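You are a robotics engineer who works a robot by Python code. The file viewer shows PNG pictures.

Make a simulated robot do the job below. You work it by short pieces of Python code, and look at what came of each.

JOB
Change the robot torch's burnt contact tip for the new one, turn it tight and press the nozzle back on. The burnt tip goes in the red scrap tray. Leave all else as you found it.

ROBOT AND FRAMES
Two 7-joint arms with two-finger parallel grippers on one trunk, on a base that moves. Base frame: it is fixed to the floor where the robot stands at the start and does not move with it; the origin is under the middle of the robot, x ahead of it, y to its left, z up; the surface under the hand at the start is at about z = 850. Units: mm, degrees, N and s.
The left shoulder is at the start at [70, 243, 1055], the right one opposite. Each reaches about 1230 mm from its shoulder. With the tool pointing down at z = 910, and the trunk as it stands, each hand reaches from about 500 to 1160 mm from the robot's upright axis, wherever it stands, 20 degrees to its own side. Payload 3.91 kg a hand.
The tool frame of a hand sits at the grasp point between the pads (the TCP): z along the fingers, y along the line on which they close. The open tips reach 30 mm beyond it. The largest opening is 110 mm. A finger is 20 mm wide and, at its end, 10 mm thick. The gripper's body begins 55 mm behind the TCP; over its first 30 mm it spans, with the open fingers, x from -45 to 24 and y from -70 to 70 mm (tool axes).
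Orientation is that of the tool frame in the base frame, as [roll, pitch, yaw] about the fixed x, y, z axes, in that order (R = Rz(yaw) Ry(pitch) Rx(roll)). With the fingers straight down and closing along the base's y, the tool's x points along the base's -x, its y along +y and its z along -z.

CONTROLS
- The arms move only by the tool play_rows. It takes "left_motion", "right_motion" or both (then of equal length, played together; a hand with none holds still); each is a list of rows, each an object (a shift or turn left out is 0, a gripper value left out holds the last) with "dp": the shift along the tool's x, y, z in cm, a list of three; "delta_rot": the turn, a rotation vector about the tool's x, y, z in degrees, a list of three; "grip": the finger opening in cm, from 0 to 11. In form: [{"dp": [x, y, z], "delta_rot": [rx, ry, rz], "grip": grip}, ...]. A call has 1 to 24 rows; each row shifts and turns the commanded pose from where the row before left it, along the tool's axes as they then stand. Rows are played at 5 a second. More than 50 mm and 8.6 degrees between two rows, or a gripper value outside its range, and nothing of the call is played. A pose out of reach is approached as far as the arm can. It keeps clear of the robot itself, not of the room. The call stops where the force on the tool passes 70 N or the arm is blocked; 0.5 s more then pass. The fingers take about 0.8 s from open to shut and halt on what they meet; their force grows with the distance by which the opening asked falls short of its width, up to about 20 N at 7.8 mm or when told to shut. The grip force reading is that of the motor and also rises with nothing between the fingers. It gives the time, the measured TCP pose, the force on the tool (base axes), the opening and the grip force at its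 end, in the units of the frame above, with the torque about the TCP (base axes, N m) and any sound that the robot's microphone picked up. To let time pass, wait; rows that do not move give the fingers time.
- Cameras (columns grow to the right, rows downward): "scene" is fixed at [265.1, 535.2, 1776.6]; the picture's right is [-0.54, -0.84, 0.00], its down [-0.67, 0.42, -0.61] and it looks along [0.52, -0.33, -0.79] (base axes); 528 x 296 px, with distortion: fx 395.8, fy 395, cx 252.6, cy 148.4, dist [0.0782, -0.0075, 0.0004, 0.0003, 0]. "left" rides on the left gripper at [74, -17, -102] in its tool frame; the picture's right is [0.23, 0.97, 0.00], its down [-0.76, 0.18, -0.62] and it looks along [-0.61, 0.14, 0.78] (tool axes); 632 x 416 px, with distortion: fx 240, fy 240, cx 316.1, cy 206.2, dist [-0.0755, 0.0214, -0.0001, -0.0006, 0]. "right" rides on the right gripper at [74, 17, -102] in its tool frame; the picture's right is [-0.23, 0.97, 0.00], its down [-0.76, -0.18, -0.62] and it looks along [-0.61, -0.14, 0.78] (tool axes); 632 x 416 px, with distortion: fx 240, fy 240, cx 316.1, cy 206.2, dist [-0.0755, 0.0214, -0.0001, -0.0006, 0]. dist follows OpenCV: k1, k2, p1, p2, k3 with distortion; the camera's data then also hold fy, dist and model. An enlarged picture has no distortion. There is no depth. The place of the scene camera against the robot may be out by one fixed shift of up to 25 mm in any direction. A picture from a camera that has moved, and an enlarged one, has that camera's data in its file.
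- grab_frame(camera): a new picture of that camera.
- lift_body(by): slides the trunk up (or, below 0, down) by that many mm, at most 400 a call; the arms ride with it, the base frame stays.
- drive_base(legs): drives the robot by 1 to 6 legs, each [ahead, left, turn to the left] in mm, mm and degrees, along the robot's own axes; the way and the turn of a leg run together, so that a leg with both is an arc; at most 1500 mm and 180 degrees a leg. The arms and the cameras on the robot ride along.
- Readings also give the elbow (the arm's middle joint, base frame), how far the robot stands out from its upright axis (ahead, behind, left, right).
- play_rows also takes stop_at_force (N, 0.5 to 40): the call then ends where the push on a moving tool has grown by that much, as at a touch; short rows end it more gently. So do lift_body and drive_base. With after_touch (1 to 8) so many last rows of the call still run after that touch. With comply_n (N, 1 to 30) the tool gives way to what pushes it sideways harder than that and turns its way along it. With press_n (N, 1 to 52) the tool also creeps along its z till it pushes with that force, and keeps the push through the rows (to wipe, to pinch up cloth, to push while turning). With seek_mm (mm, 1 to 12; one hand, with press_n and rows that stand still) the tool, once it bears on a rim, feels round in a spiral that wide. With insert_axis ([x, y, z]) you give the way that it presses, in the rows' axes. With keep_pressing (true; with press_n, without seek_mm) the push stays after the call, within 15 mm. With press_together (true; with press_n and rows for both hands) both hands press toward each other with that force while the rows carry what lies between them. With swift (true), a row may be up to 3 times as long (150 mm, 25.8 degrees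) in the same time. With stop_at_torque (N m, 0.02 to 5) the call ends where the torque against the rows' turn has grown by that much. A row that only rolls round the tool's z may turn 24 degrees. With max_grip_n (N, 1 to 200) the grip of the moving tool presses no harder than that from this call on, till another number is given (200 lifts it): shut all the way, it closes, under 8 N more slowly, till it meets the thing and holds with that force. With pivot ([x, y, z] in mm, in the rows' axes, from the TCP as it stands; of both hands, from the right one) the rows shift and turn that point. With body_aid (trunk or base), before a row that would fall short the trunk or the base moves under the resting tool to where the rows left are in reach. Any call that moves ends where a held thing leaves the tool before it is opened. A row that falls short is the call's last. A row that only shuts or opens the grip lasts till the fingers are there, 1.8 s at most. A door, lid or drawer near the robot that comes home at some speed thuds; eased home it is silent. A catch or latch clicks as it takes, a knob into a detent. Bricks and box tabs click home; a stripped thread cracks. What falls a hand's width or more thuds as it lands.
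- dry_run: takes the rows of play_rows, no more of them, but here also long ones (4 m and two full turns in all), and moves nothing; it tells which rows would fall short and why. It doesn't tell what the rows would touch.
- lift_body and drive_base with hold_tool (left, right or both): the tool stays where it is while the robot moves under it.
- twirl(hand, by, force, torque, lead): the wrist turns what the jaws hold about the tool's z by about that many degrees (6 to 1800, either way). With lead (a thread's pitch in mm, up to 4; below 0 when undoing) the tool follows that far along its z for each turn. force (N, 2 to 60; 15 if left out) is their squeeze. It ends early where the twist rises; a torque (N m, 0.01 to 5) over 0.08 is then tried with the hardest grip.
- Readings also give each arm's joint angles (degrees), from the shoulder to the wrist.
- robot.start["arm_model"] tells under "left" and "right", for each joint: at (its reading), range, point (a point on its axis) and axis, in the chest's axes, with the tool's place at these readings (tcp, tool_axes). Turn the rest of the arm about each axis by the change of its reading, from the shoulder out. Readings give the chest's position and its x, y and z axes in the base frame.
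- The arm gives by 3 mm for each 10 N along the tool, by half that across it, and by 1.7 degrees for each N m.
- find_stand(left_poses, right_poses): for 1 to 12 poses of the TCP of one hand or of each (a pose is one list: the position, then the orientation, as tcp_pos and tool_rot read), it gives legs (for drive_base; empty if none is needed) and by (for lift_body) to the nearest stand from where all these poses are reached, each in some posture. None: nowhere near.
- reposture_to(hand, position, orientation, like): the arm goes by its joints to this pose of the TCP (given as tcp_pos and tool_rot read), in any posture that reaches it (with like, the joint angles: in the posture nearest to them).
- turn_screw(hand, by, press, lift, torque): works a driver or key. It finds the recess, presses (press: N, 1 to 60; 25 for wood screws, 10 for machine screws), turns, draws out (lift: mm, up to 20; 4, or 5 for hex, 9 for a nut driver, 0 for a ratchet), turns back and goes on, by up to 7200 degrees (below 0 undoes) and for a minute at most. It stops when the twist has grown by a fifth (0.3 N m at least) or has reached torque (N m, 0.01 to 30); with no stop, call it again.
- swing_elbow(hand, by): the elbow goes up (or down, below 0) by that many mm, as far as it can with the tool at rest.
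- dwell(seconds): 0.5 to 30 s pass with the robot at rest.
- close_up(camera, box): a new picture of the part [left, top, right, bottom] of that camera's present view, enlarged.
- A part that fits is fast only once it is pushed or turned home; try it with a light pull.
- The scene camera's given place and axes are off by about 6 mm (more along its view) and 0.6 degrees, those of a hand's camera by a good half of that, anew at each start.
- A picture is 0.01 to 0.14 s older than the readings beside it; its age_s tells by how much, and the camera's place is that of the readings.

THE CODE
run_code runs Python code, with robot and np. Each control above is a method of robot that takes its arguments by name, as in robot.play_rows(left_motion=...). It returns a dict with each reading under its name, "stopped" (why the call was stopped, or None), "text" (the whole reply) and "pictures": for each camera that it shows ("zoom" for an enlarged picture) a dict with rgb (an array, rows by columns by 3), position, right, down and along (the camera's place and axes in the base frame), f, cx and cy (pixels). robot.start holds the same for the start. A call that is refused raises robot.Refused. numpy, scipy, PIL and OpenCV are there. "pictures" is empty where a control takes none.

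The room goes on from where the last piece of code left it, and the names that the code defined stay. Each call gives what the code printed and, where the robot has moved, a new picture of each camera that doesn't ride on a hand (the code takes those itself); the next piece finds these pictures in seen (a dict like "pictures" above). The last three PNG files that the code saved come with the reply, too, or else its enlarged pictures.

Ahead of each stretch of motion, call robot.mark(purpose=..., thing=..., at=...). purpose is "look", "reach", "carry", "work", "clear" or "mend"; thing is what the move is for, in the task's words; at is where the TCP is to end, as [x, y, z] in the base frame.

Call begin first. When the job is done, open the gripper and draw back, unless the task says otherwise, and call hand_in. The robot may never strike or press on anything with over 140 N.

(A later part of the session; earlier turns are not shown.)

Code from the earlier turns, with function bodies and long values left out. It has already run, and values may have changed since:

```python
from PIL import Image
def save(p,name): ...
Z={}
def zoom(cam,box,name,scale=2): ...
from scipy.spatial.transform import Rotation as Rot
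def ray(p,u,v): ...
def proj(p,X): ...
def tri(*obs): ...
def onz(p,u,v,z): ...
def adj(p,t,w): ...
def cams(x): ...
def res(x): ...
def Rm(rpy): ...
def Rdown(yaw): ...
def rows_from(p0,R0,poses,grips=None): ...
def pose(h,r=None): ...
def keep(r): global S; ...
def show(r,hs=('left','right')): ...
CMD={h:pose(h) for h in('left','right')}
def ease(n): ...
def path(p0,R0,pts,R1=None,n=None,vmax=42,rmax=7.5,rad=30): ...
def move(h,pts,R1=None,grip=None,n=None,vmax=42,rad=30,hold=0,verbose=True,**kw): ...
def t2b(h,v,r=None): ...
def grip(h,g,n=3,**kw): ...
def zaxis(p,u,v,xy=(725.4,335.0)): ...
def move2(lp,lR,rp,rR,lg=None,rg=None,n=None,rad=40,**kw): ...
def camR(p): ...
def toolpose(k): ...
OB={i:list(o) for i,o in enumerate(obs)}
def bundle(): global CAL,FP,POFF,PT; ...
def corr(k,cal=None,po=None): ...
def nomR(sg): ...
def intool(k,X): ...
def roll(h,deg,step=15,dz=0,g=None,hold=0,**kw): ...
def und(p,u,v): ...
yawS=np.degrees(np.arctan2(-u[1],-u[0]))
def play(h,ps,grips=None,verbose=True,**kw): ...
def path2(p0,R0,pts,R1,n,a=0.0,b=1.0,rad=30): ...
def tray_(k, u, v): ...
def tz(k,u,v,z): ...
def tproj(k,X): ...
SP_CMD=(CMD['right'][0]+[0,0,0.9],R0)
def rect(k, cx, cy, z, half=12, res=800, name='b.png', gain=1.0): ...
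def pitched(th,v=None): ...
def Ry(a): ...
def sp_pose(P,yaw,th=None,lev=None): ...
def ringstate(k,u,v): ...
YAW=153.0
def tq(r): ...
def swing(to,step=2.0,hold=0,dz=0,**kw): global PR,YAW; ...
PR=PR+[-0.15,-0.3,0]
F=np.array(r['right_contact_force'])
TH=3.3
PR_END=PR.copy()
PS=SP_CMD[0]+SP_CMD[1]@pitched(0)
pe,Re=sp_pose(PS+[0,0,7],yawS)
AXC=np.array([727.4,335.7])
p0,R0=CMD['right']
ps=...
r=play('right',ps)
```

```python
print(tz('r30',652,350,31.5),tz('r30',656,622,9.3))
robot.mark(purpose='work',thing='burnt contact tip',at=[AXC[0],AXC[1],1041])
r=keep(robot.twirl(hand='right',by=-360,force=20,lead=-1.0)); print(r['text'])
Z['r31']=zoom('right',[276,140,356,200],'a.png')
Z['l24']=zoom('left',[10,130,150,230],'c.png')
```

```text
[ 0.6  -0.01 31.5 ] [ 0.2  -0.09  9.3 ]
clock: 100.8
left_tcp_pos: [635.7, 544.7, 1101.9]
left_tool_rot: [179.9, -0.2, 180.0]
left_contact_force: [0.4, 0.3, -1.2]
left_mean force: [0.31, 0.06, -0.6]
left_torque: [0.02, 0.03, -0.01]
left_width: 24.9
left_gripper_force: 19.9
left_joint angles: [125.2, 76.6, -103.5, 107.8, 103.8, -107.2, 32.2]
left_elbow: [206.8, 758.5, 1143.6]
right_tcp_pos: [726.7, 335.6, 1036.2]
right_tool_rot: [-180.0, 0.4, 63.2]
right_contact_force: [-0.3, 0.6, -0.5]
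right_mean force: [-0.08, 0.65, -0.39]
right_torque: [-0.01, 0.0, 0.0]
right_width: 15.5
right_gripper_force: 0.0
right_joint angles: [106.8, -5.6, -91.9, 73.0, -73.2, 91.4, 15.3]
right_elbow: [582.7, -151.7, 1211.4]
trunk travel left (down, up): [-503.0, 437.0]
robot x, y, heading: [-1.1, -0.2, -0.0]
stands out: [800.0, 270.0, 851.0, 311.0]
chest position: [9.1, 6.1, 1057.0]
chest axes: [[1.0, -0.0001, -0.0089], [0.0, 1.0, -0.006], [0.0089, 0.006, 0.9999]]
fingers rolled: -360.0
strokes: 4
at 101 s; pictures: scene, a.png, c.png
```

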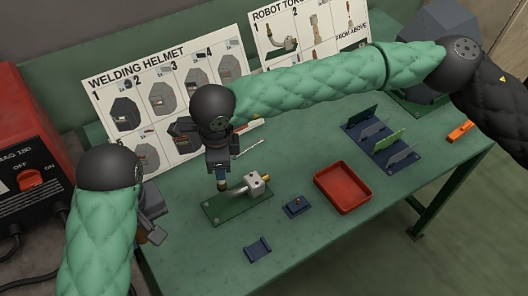

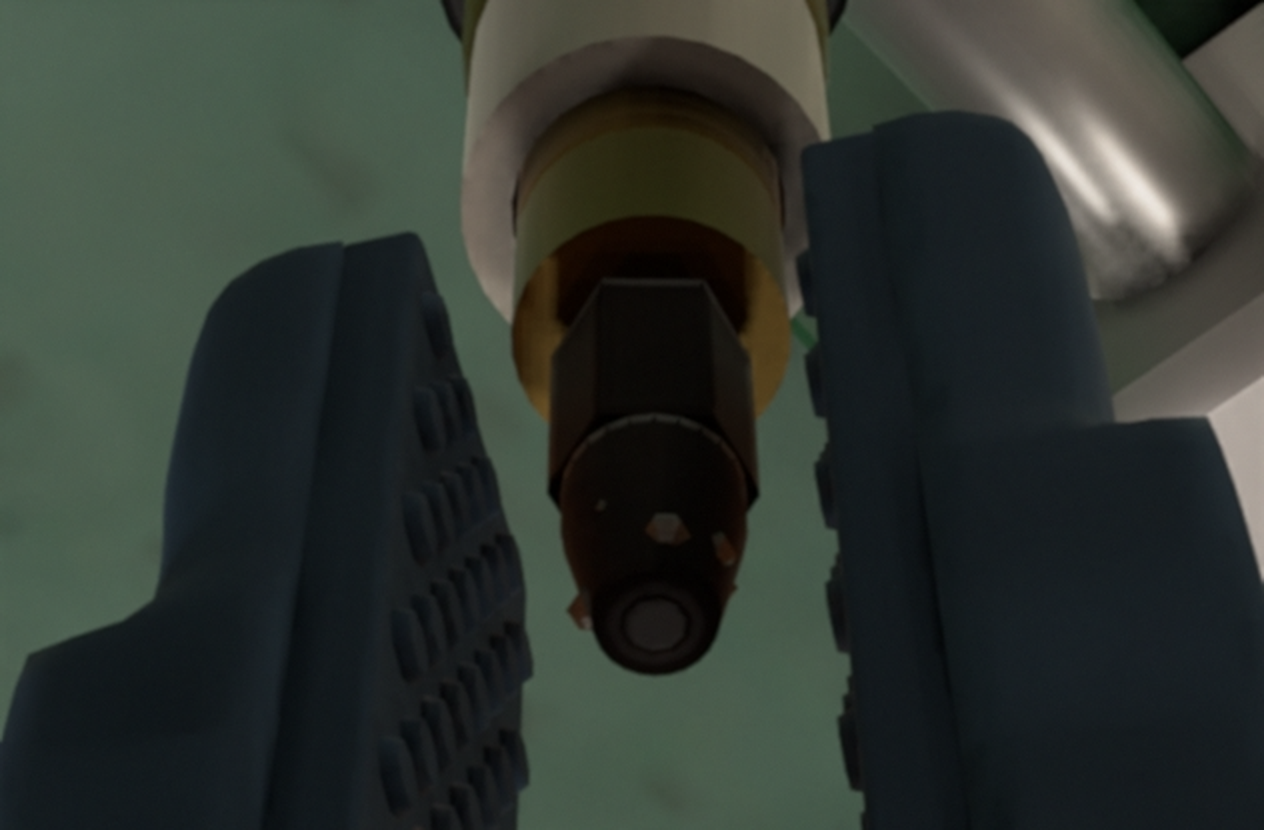

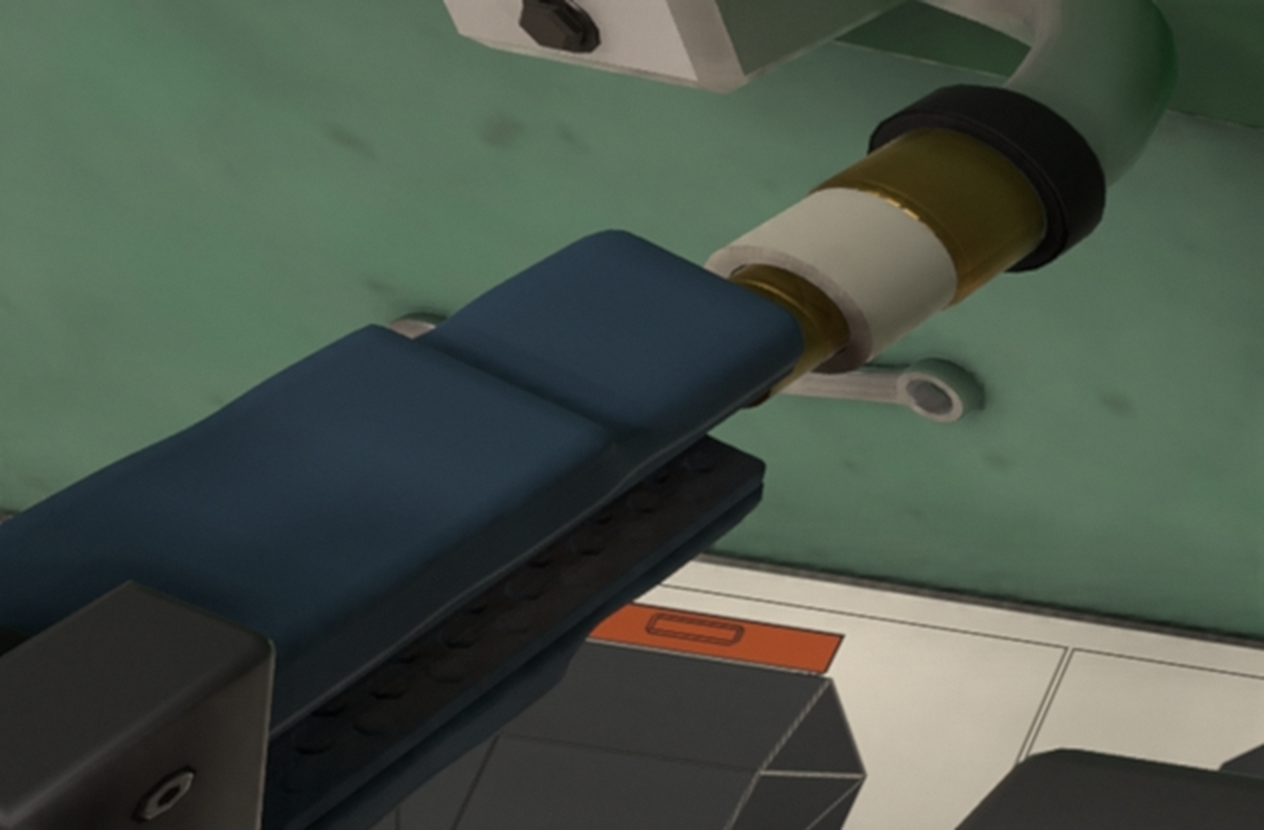

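```python
CMD['right']=(CMD['right'][0]+[0,0,1.0],CMD['right'][1]); YW=62.6; TURNED=65+372
def rollrows(deg):
    n=int(np.ceil(abs(deg)/23.5))+1
    w=np.ones(n); w[0]=w[-1]=0.5; w=w/w.sum()*deg
    return [{'delta_rot':[0,0,float(a)]} for a in w]
def rr(rows,**kw):
    r=keep(robot.play_rows(right_motion=rows,**kw))
    p,R=CMD['right']
    for w in rows:
        p=p+R@np.array(w.get('dp',[0,0,0]))*10; R=R@Rot.from_rotvec(w.get('delta_rot',[0,0,0]),degrees=True).as_matrix()
    if r['stopped'] is None: CMD['right']=(p,R)
    show(r,('right',)); 
    if 'right_mean force' in r: print('   mean',r['right_mean force'])
    return r
def undo_stroke(to=232):
    global YW,TURNED
    d=to-YW
    r=rr([{'grip':0.0}]+rollrows(-d)+[{'dp':[0,0,-(d/360+1.0)/10]},{},{},{}])
    YW=to; TURNED+=d; return r
r=undo_stroke()
Z['r32']=zoom('right',[276,140,356,200],'a.png')
```

```text
t 104.2 stopped None
right [726.9, 335.8, 1037.7] [-179.8, -0.2, -127.1] F [2.4, 1.6, -3.3] T [0.02, -0.08, -0.01] w 7.2 g 20.0 q [100.2, -5.9, -82.9, 73.1, -82.5, 98.4, -152.8]
   mean [2.03, 1.0, -2.47]
at 104 s; pictures: scene, a.png
```

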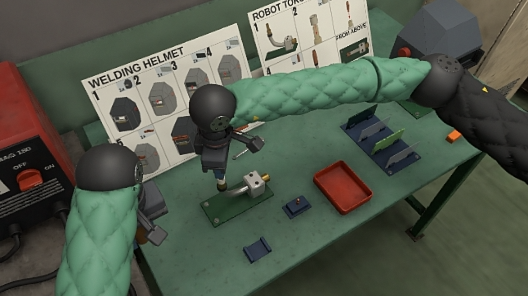

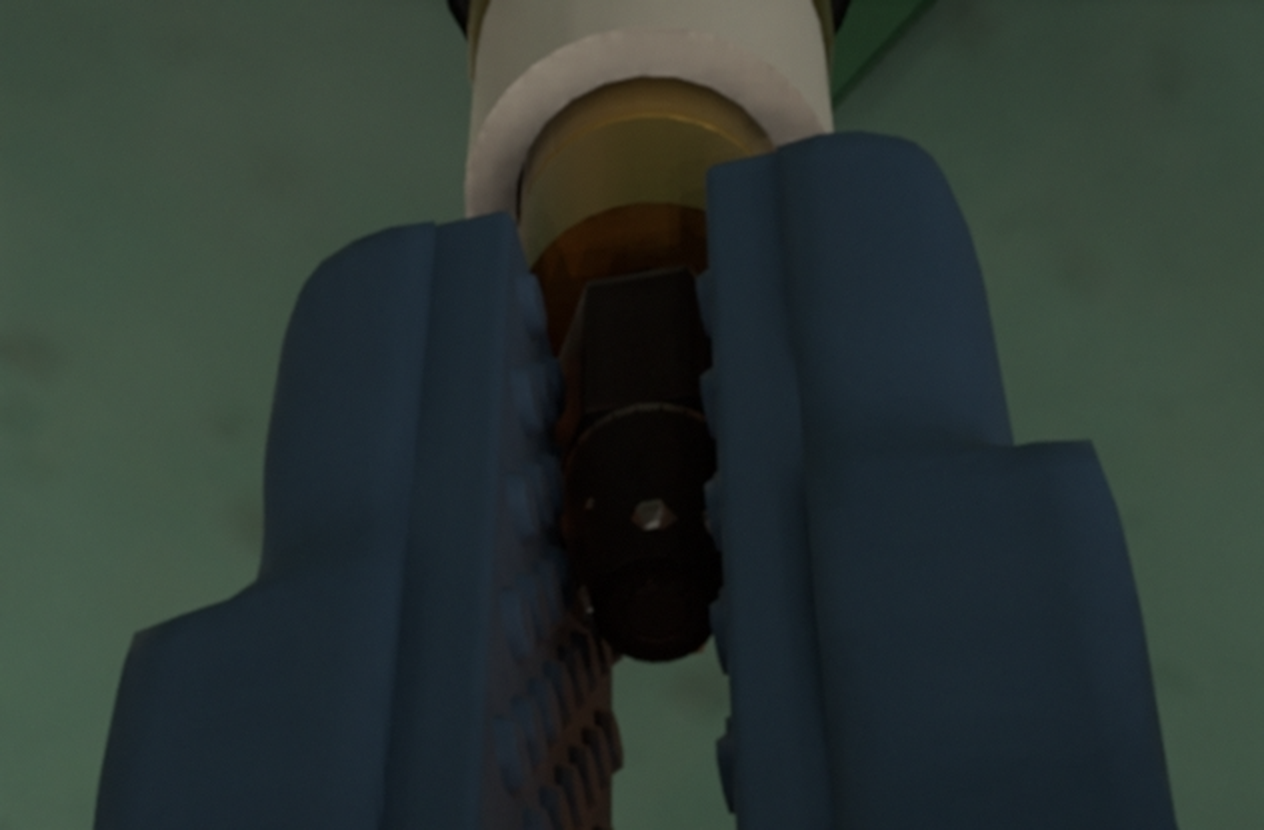

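```python
def back_stroke(to=-72,dz=1.0):
    global YW
    r=rr([{'grip':1.5},{'dp':[0,0,dz/10]}]+rollrows(YW-to)); YW=to; return r
for i in range(2):
    r=back_stroke()
    if r['stopped']: break
    r=undo_stroke(); print('turned',TURNED)
    if r['stopped'] or r['right_mean force'][2]>-1.4: break
Z['r33']=zoom('right',[276,130,356,200],'a.png')
Z['l25']=zoom('left',[10,130,150,230],'c.png')
```

```text
t 108.2 stopped None
right [725.2, 335.3, 1036.0] [-180.0, -0.2, -71.4] F [0.0, 0.4, -0.1] T [-0.02, -0.01, -0.03] w 15.3 g 0.1 q [116.0, -6.8, -104.1, 73.2, -60.6, 82.1, 146.2]
t 112.4 stopped None
right [727.1, 335.0, 1038.5] [179.9, 0.1, -126.9] F [-0.2, 3.3, 0.2] T [0.02, -0.01, 0.01] w 7.6 g 19.9 q [100.2, -5.7, -82.8, 73.2, -82.4, 98.2, -153.0]
   mean [-1.02, 2.69, -0.19]
turned 910.4
at 112 s; pictures: scene, a.png, c.png
```

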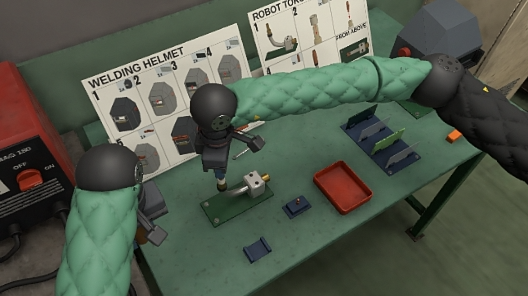

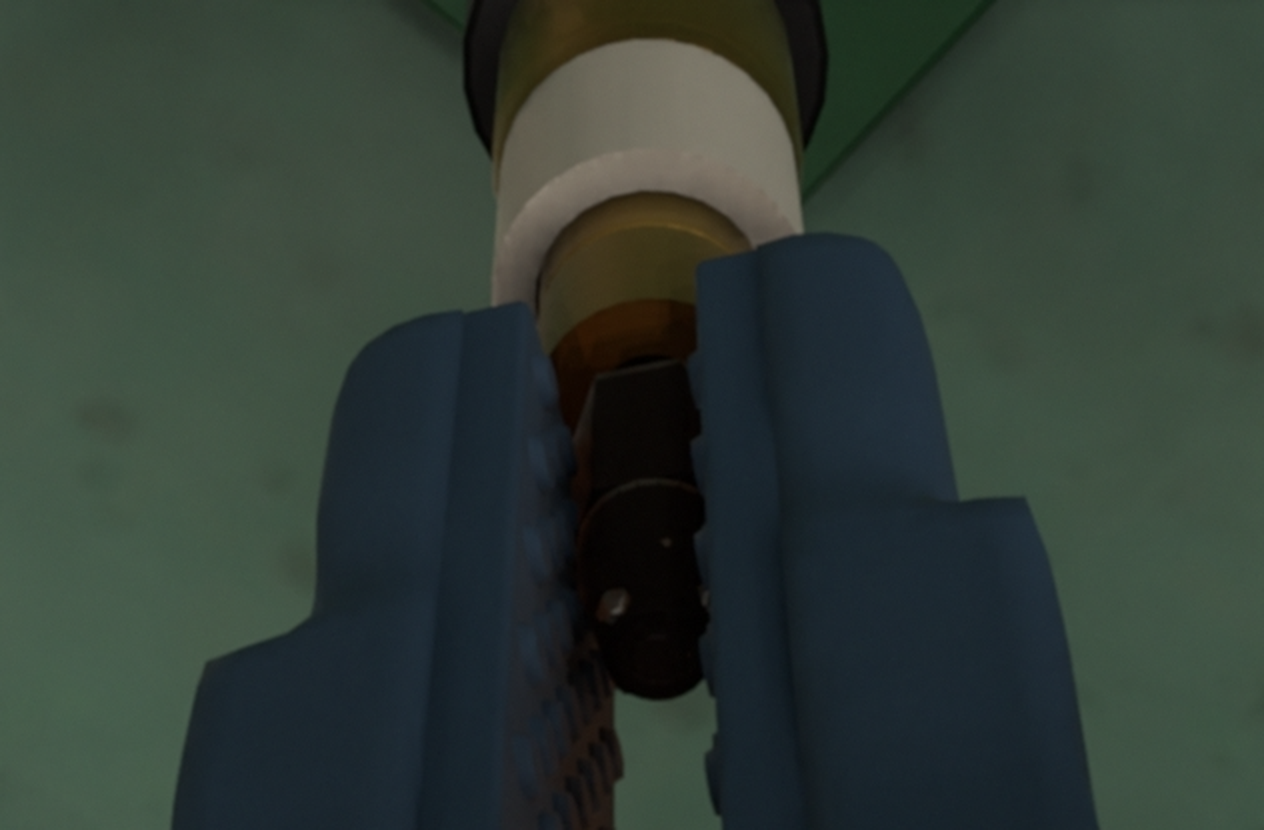

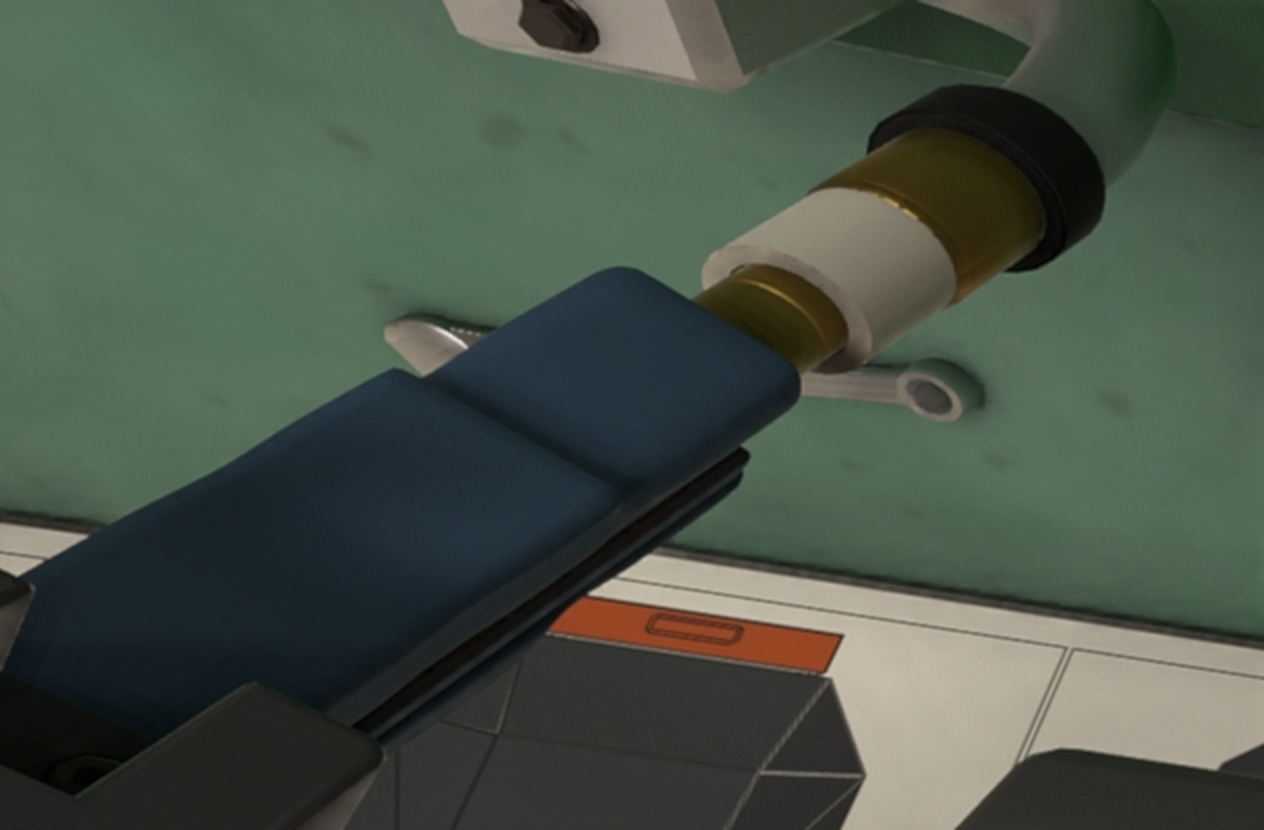

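```python
r=rr([{'dp':[0,0,-d/10]} for d in (0.8,1.0,1.2,1.5,2.5,4,5,4)],stop_at_force=4)
Z['r34']=zoom('right',[276,110,356,200],'a.png')
Z['l26']=zoom('left',[10,130,150,230],'c.png')
```

```text
t 113.6 stopped stopped in row 3 (right hand): the force on the tool changed by as much as was asked; the commanded pose now lies on the row's line, as far along as the tool got
right [727.1, 335.0, 1038.5] [179.8, 0.0, -126.5] F [-0.6, 3.4, -0.4] T [0.04, 0.02, -0.02] w 7.6 g 20.5 q [100.1, -5.7, -82.8, 73.2, -82.4, 98.3, -153.4]
at 114 s; pictures: scene, a.png, c.png
```

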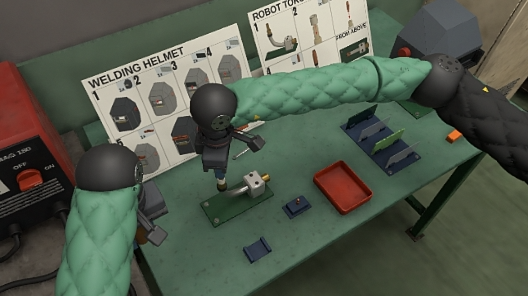

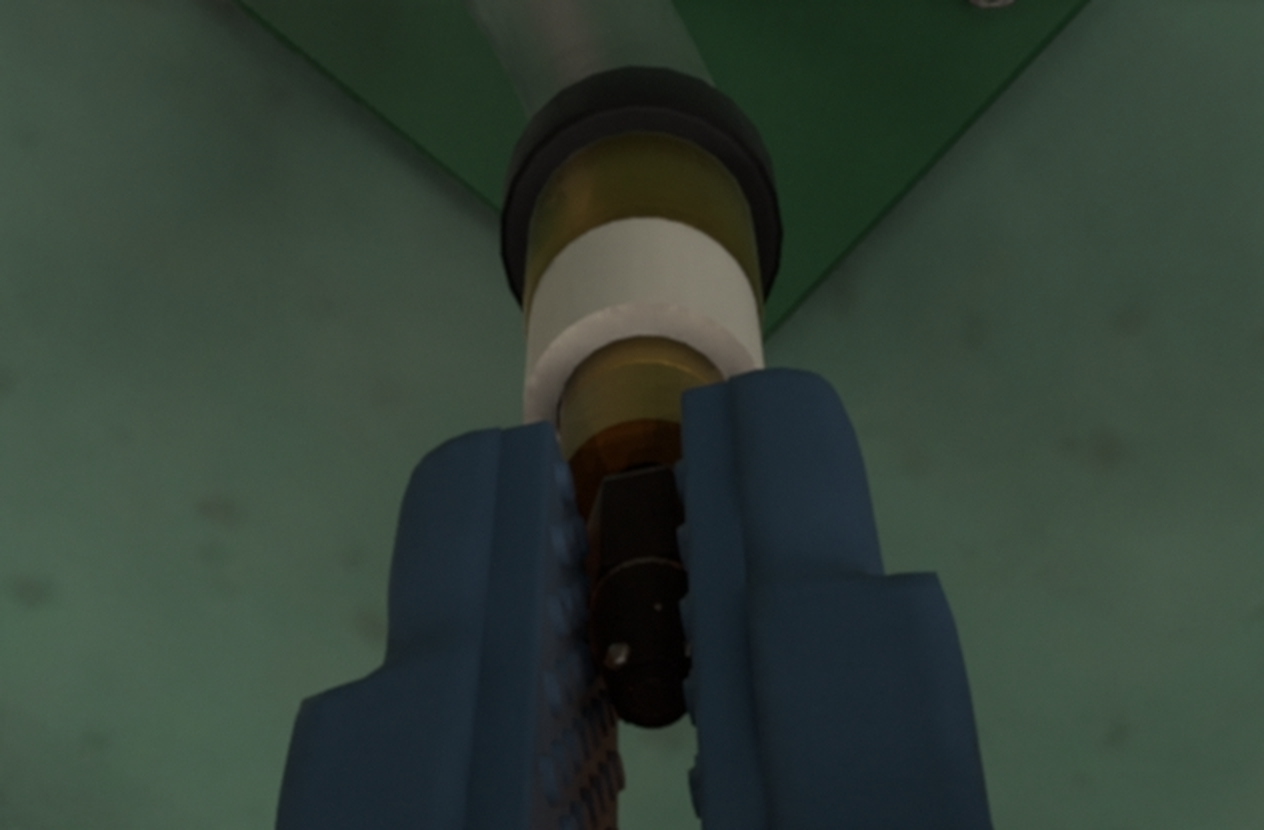

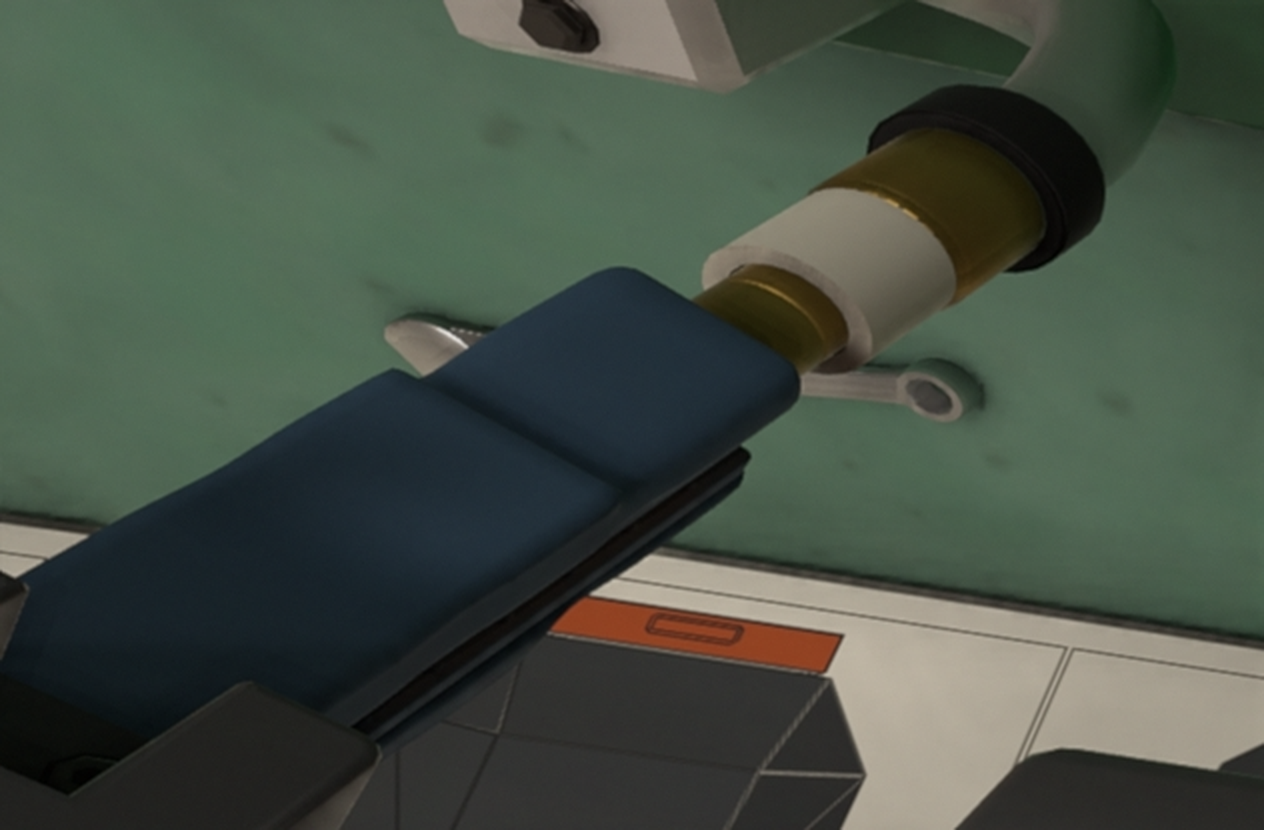

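```python
CMD['right']=(CMD['right'][0]+[0,0,0.1],CMD['right'][1])
def undo2(to=232):
    global YW,TURNED
    d=to-YW
    r=rr([{'grip':0.0}]+rollrows(-d)); YW=to; TURNED+=d
    if r['stopped']: return r,False
    r=rr([{'dp':[0,0,-a/10]} for a in (1.6,1.2,1.2,1.5,2.0)],stop_at_force=6)
    if r['stopped']: CMD['right']=(CMD['right'][0]+[0,0,0.85],CMD['right'][1])
    print('turned',TURNED)
    return r,r['stopped'] is None
for i in range(2):
    r=back_stroke(dz=1.0)
    if r['stopped']: break
    r,free=undo2()
    if free: break
print(free,CMD['right'][0])
Z['r35']=zoom('right',[276,130,356,200],'a.png')
Z['l27']=zoom('left',[10,130,150,230],'c.png')
```

```text
t 117.7 stopped None
right [727.7, 335.2, 1037.7] [180.0, -0.3, -71.7] F [0.5, -1.0, -1.0] T [0.05, 0.03, 0.0] w 15.3 g 0.0 q [114.5, -6.4, -102.0, 73.0, -62.8, 83.8, 147.1]
t 121.3 stopped None
right [725.7, 335.6, 1038.6] [-179.9, 0.1, -127.2] F [-2.1, -1.7, 3.4] T [0.02, 0.02, 0.01] w 7.4 g 19.8 q [99.8, -5.9, -82.2, 73.0, -83.0, 98.9, -152.7]
t 122.5 stopped stopped in row 4 (right hand): the force on the tool changed by as much as was asked; the commanded pose now lies on the row's line, as far along as the tool got
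right [725.7, 335.6, 1038.7] [-179.9, -0.1, -127.0] F [-1.6, 2.6, -1.8] T [0.06, -0.01, 0.03] w 7.4 g 20.0 q [99.8, -5.8, -82.2, 73.1, -82.9, 99.0, -152.9]
turned 1214.4
t 126.4 stopped None
right [725.5, 334.8, 1038.7] [179.6, -0.2, -71.5] F [0.2, 0.3, 0.5] T [0.01, 0.04, -0.03] w 15.2 g 0.0 q [113.4, -6.3, -100.4, 72.7, -64.0, 85.3, 147.3]
t 130.0 stopped None
right [726.5, 334.5, 1038.3] [179.9, 0.1, -127.2] F [-1.6, 1.8, 2.4] T [0.05, 0.0, 0.0] w 7.4 g 20.0 q [99.4, -5.9, -81.5, 73.1, -83.5, 99.4, -152.5]
t 131.5 stopped None
right [727.0, 333.9, 1044.5] [-180.0, 0.0, -127.6] F [-0.6, 0.3, 0.5] T [-0.01, 0.02, -0.01] w 7.4 g 19.8 q [99.9, -5.9, -81.3, 72.8, -83.2, 99.7, -152.4]
turned 1518.4
True [ 727.4   335.7  1044.16]
at 132 s; pictures: scene, a.png, c.png
```

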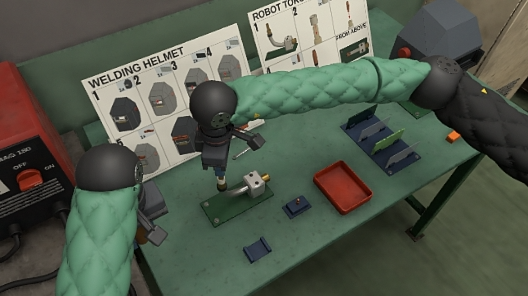

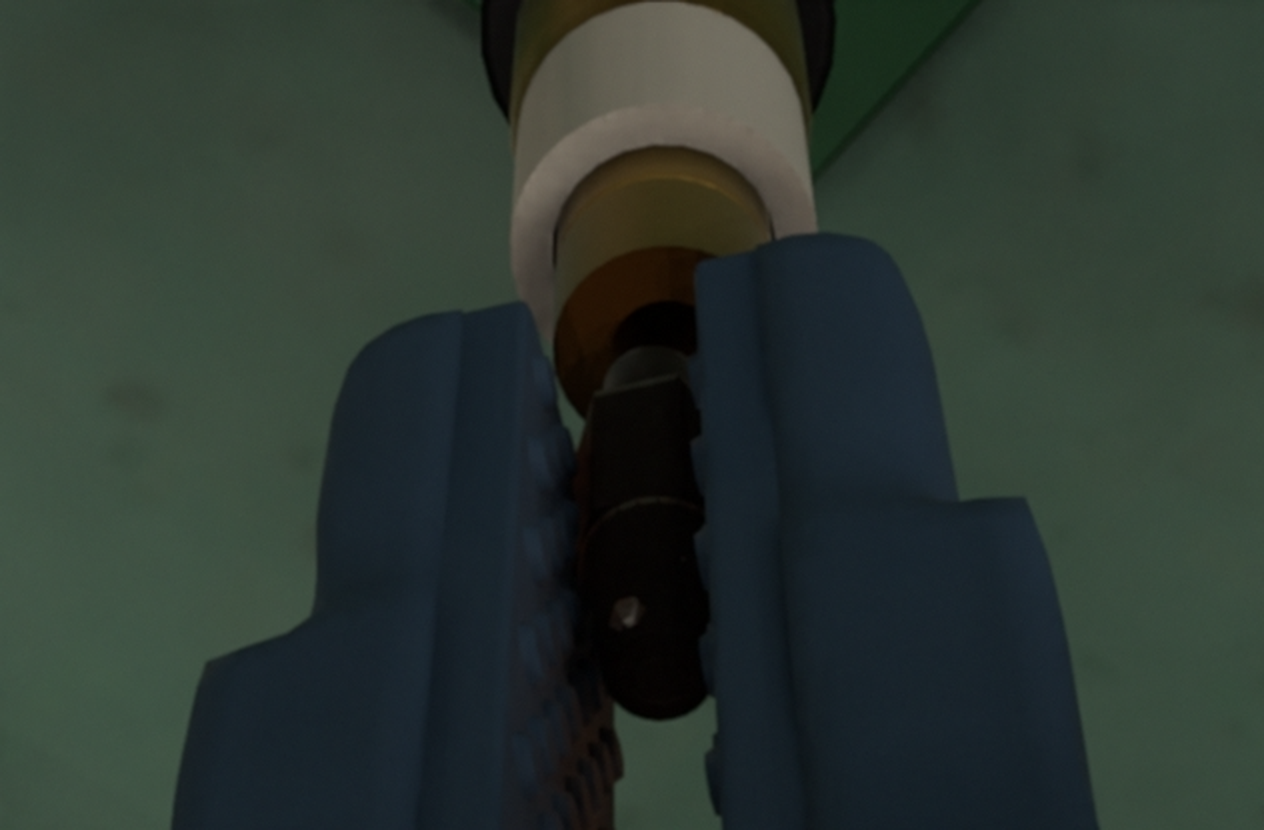

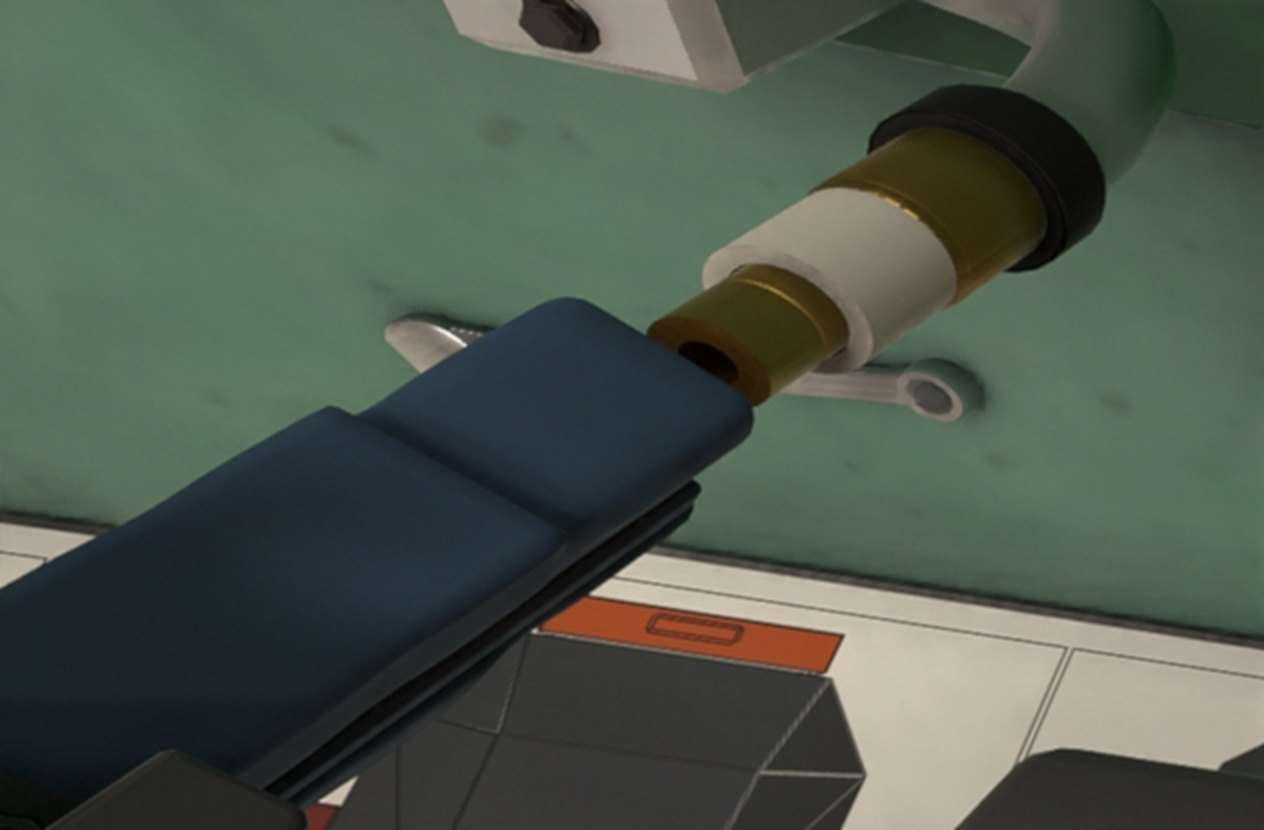

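```python
ct=corr('s_tray')
cs_=np.array([onz(ct,u,v,880) for u,v in ((497,80),(745,343),(525,480),(288,200))]); print(cs_); TR=cs_.mean(0)[:2]
OUT_CMD=CMD['right']
robot.mark(purpose='carry',thing='burnt contact tip',at=[TR[0],TR[1],893])
p0,R0=CMD['right']
ps=path2(p0,R0,[[p0[0],p0[1],1070],[TR[0]+8,TR[1]+22,985],[TR[0],TR[1],945],[TR[0],TR[1],897]],Rdown(222),19,a=0.1,b=0.9,rad=30)
print(np.array([p for p,R in ps]))
print(robot.dry_run(right_motion=rows_from(p0,R0,ps))['text'])
r=play('right',ps); print(r['right_elbow'])
p=robot.grab_frame(camera='right')['pictures']['right']; Image.fromarray(p['rgb']).resize((1264,832),Image.LANCZOS).save('b.png')
Z['l28']=zoom('left',[50,150,120,200],'c.png')
```

```text
[[670.13  -0.12 880.  ]
 [545.57  -1.48 880.  ]
 [544.48  92.13 880.  ]
 [668.5   91.76 880.  ]]
[[ 727.24  335.32 1051.56]
 [ 725.12  330.25 1061.31]
 [ 719.34  316.45 1063.33]
 [ 712.22  299.43 1058.5 ]
 [ 703.93  279.62 1052.22]
 [ 694.59  257.32 1045.15]
 [ 684.42  233.01 1037.45]
 [ 673.62  207.22 1029.27]
 [ 662.45  180.54 1020.81]
 [ 651.15  153.54 1012.25]
 [ 639.98  126.85 1003.79]
 [ 629.19  101.07  995.62]
 [ 619.35   77.37  986.04]
 [ 612.32   59.66  969.88]
 [ 608.89   50.3   949.97]
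 [ 607.5    46.48  931.34]
 [ 607.18   45.59  915.93]
 [ 607.17   45.57  904.42]
 [ 607.17   45.57  897.  ]]
every row is in reach
t 135.7 stopped None
right [609.3, 42.8, 898.6] [-179.9, -0.2, -137.2] F [-0.2, 0.3, -0.4] T [0.03, 0.02, 0.0] w 7.4 g 20.7 q [90.0, 27.3, -85.4, 117.7, -88.3, 94.1, -132.4]
[568.4, -456.2, 1057.7]
at 136 s; pictures: scene, b.png, c.png
```

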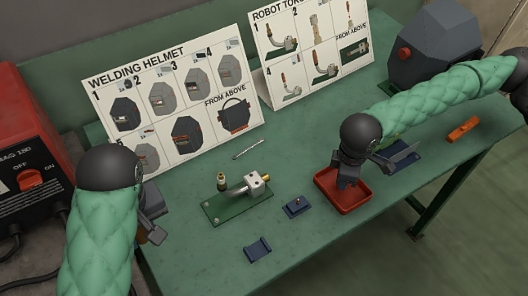

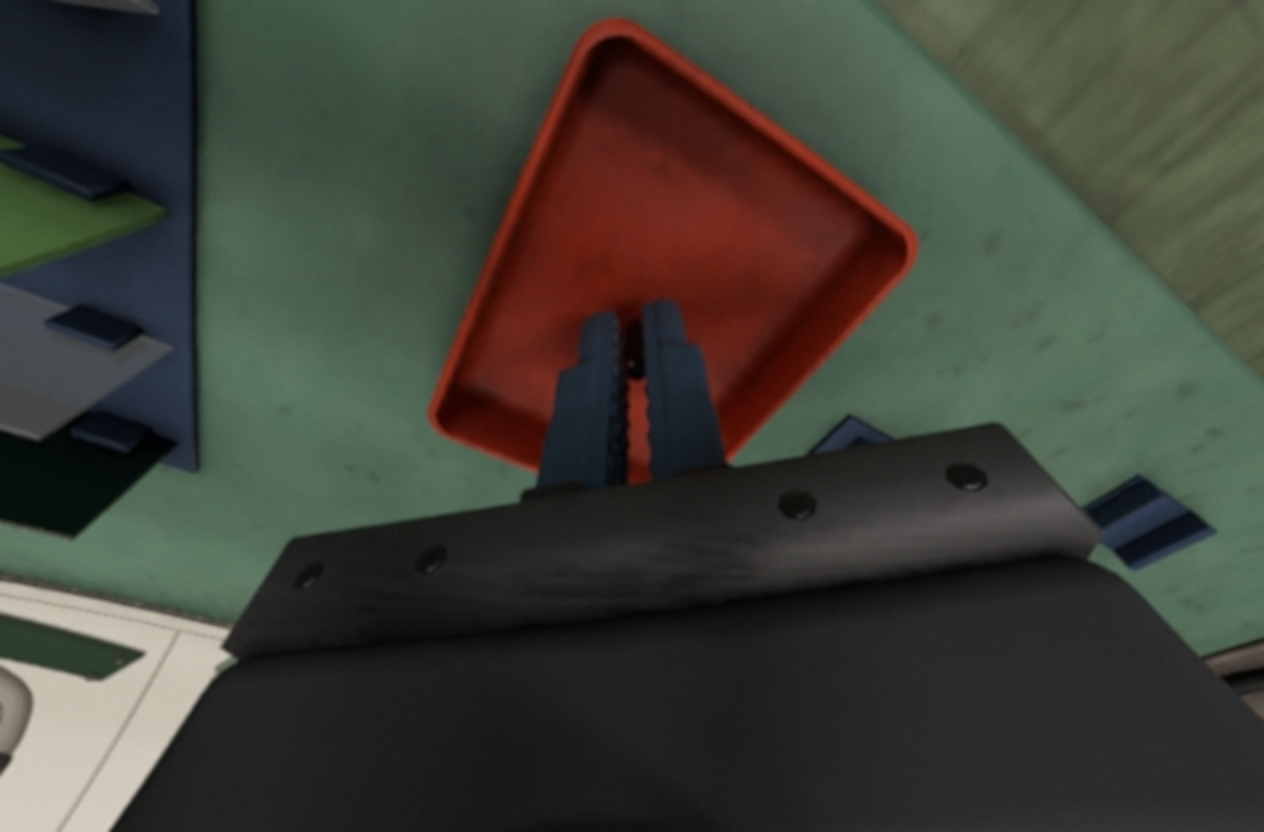

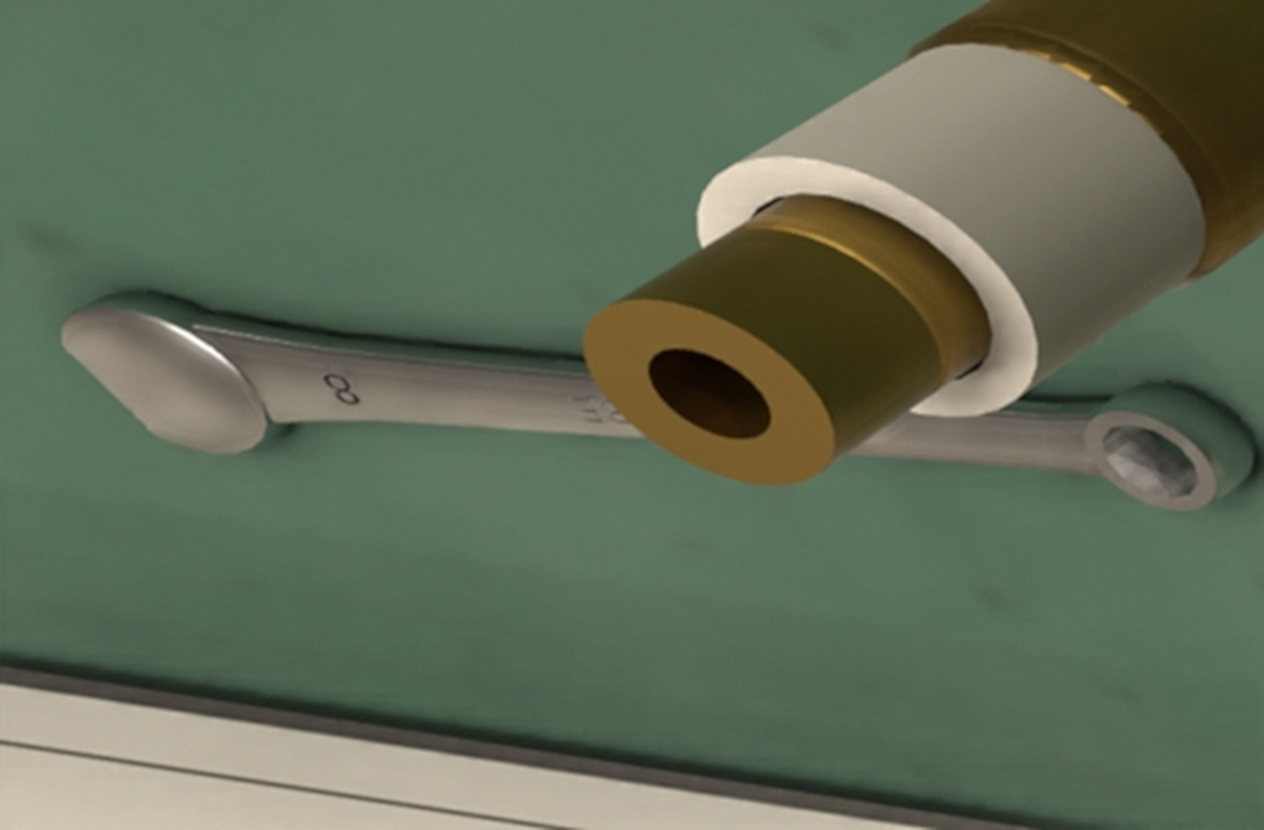

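```python
CMD['right']=(np.array([610.7,44.0,897.5]),Rdown(222.7))
r=rr([{'dp':[0,0,a/10]} for a in (2.5,2,1.2)],stop_at_force=3)
robot.mark(purpose='clear',thing='burnt contact tip',at=[610,44,950])
r=rr([{'grip':2.2},{}])
NT=PT[1][:2]+[1.0,0.4]; print(NT)
robot.mark(purpose='reach',thing='new contact tip',at=[NT[0],NT[1],900])
p0,R0=CMD['right']
ps=path2(p0,R0,[[p0[0],p0[1],955],[NT[0],NT[1],960],[NT[0],NT[1],934]],Rdown(215),11,a=0.2,b=0.9,rad=28)
print(np.array([p for p,R in ps]))
r=play('right',ps)
Z['r36']=zoom('right',[266,100,366,190],'a.png')
Z['s7']=zoom('scene',[265,150,385,225],'b.png')
```

```text
t 136.7 stopped None
right [609.0, 43.8, 892.2] [-179.9, -0.2, -137.2] F [-0.3, 0.4, 0.4] T [-0.03, 0.0, 0.0] w 7.4 g 19.7 q [89.7, 27.4, -85.7, 117.7, -88.7, 93.8, -132.4]
t 137.7 stopped None
right [609.1, 44.1, 892.2] [-179.9, -0.3, -137.2] F [0.0, 0.2, 0.3] T [-0.01, 0.0, -0.02] w 22.4 g 0.0 q [89.7, 27.3, -85.7, 117.7, -88.6, 93.9, -132.4]
   mean [-0.36, 0.26, 0.16]
[627.46 175.39]
[[610.7   44.   899.44]
 [610.7   44.   912.96]
 [610.73  44.22 931.62]
 [612.01  54.29 951.03]
 [615.08  78.35 956.31]
 [618.38 104.22 957.29]
 [621.57 129.22 958.24]
 [624.44 151.7  958.94]
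 [626.64 168.98 953.36]
 [627.41 174.98 941.62]
 [627.46 175.39 934.  ]]
t 140.5 stopped None
right [625.9, 176.3, 934.2] [-179.7, 0.0, -145.1] F [-0.2, 0.5, 0.1] T [-0.02, 0.03, 0.0] w 22.4 g 0.2 q [93.3, 13.0, -85.1, 105.6, -85.9, 94.5, -122.1]
at 141 s; pictures: scene, a.png, b.png
```

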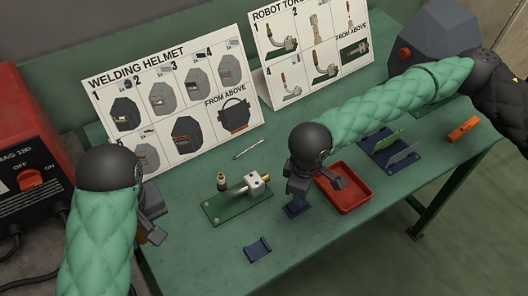

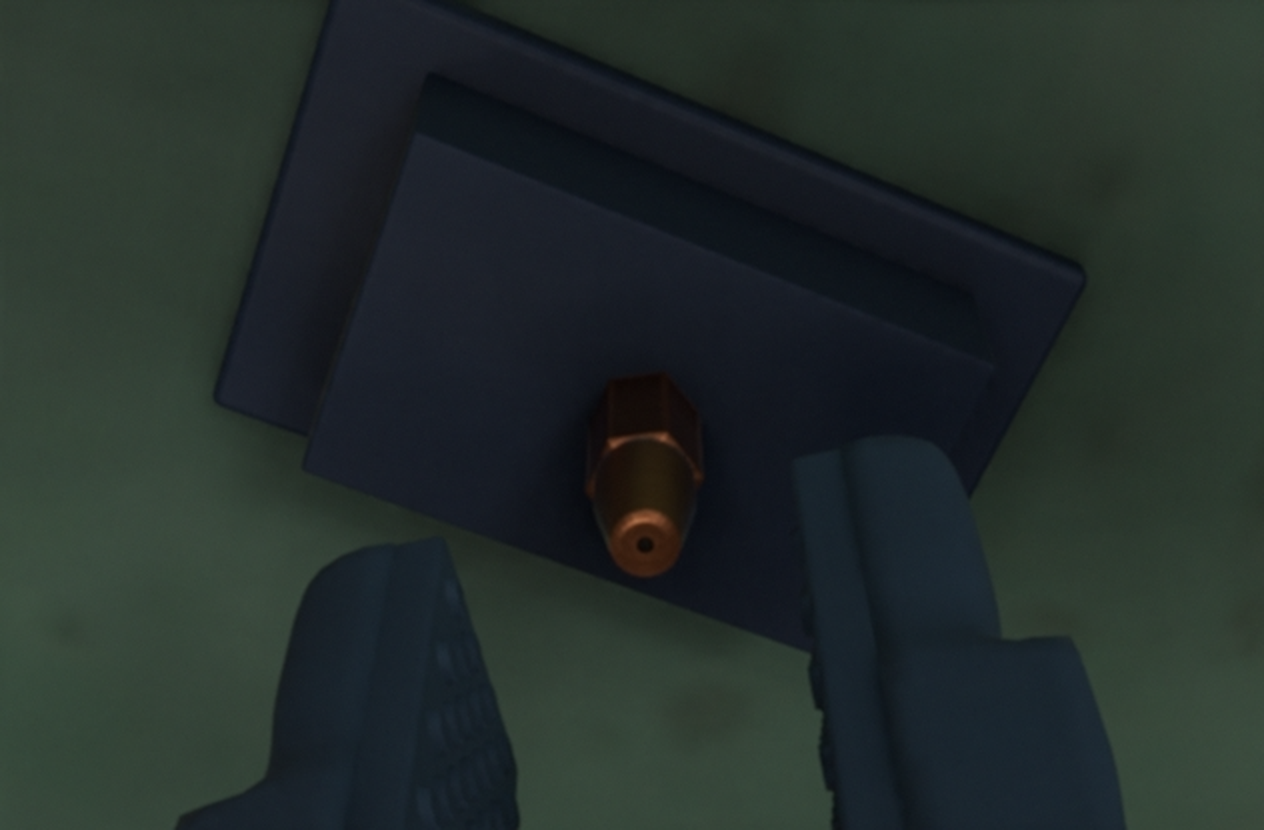

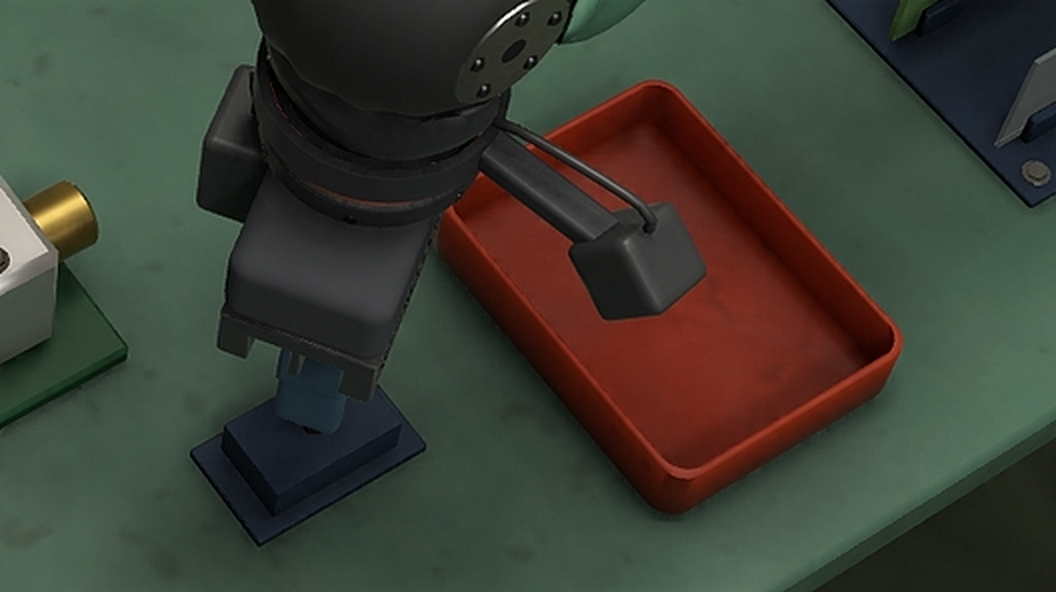

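```python
p=robot.grab_frame(camera='right')['pictures']['right']; Image.fromarray(p['rgb']).resize((1264,832),Image.LANCZOS).save('b.png')
OB[1]=OB[1]+[('r36',645,545)]; OB[9]=OB[9]+[('r36',992,364)]; OB[10]=OB[10]+[('r36',419,134)]; OB[7]=OB[7]+[('r36',1084,272)]
bundle(); print(CAL['r'],POFF['r36'])
for k in (1,9,10,7): print(PT[k],intool('r36',PT[k]))
z0=intool('r36',PT[1])[2]+22
V=np.array([tz('r36',*q,z0-12) for q in ((588,491),(609,441),(668,434),(703,477))]); print(V)
c=(V[0]+V[3])/2; print(c)
for v in V: print(np.degrees(np.arctan2(*(v-c)[1::-1])),np.linalg.norm(v-c))
```

```text
cost 39.423225273019355 281 max 1.846953790129102 233
[-1.32  2.51 -0.43  0.19  0.16  0.04] [ 0.22 -0.92 -0.19 -0.02 -0.01  0.  ]
[626.28 175.6  891.63] [-0.51 -0.16 42.8 ]
[611.57 200.22 868.74] [-2.52 28.56 65.54]
[611.47 151.03 869.29] [ 25.71 -11.73  65.19]
[606.77 209.22 851.17] [-3.72 38.77 83.06]
[[ 0.   -4.56 52.8 ]
 [ 3.69 -1.99 52.8 ]
 [ 3.22  2.56 52.8 ]
 [-0.88  4.45 52.8 ]]
[-0.44 -0.05 52.8 ]
-84.40856189610102 4.528842379524601
-25.156238417908284 4.561964431389391
35.554727416105784 4.498907515437762
95.591438103899 4.528842379524601
at 141 s; pictures: b.png
```

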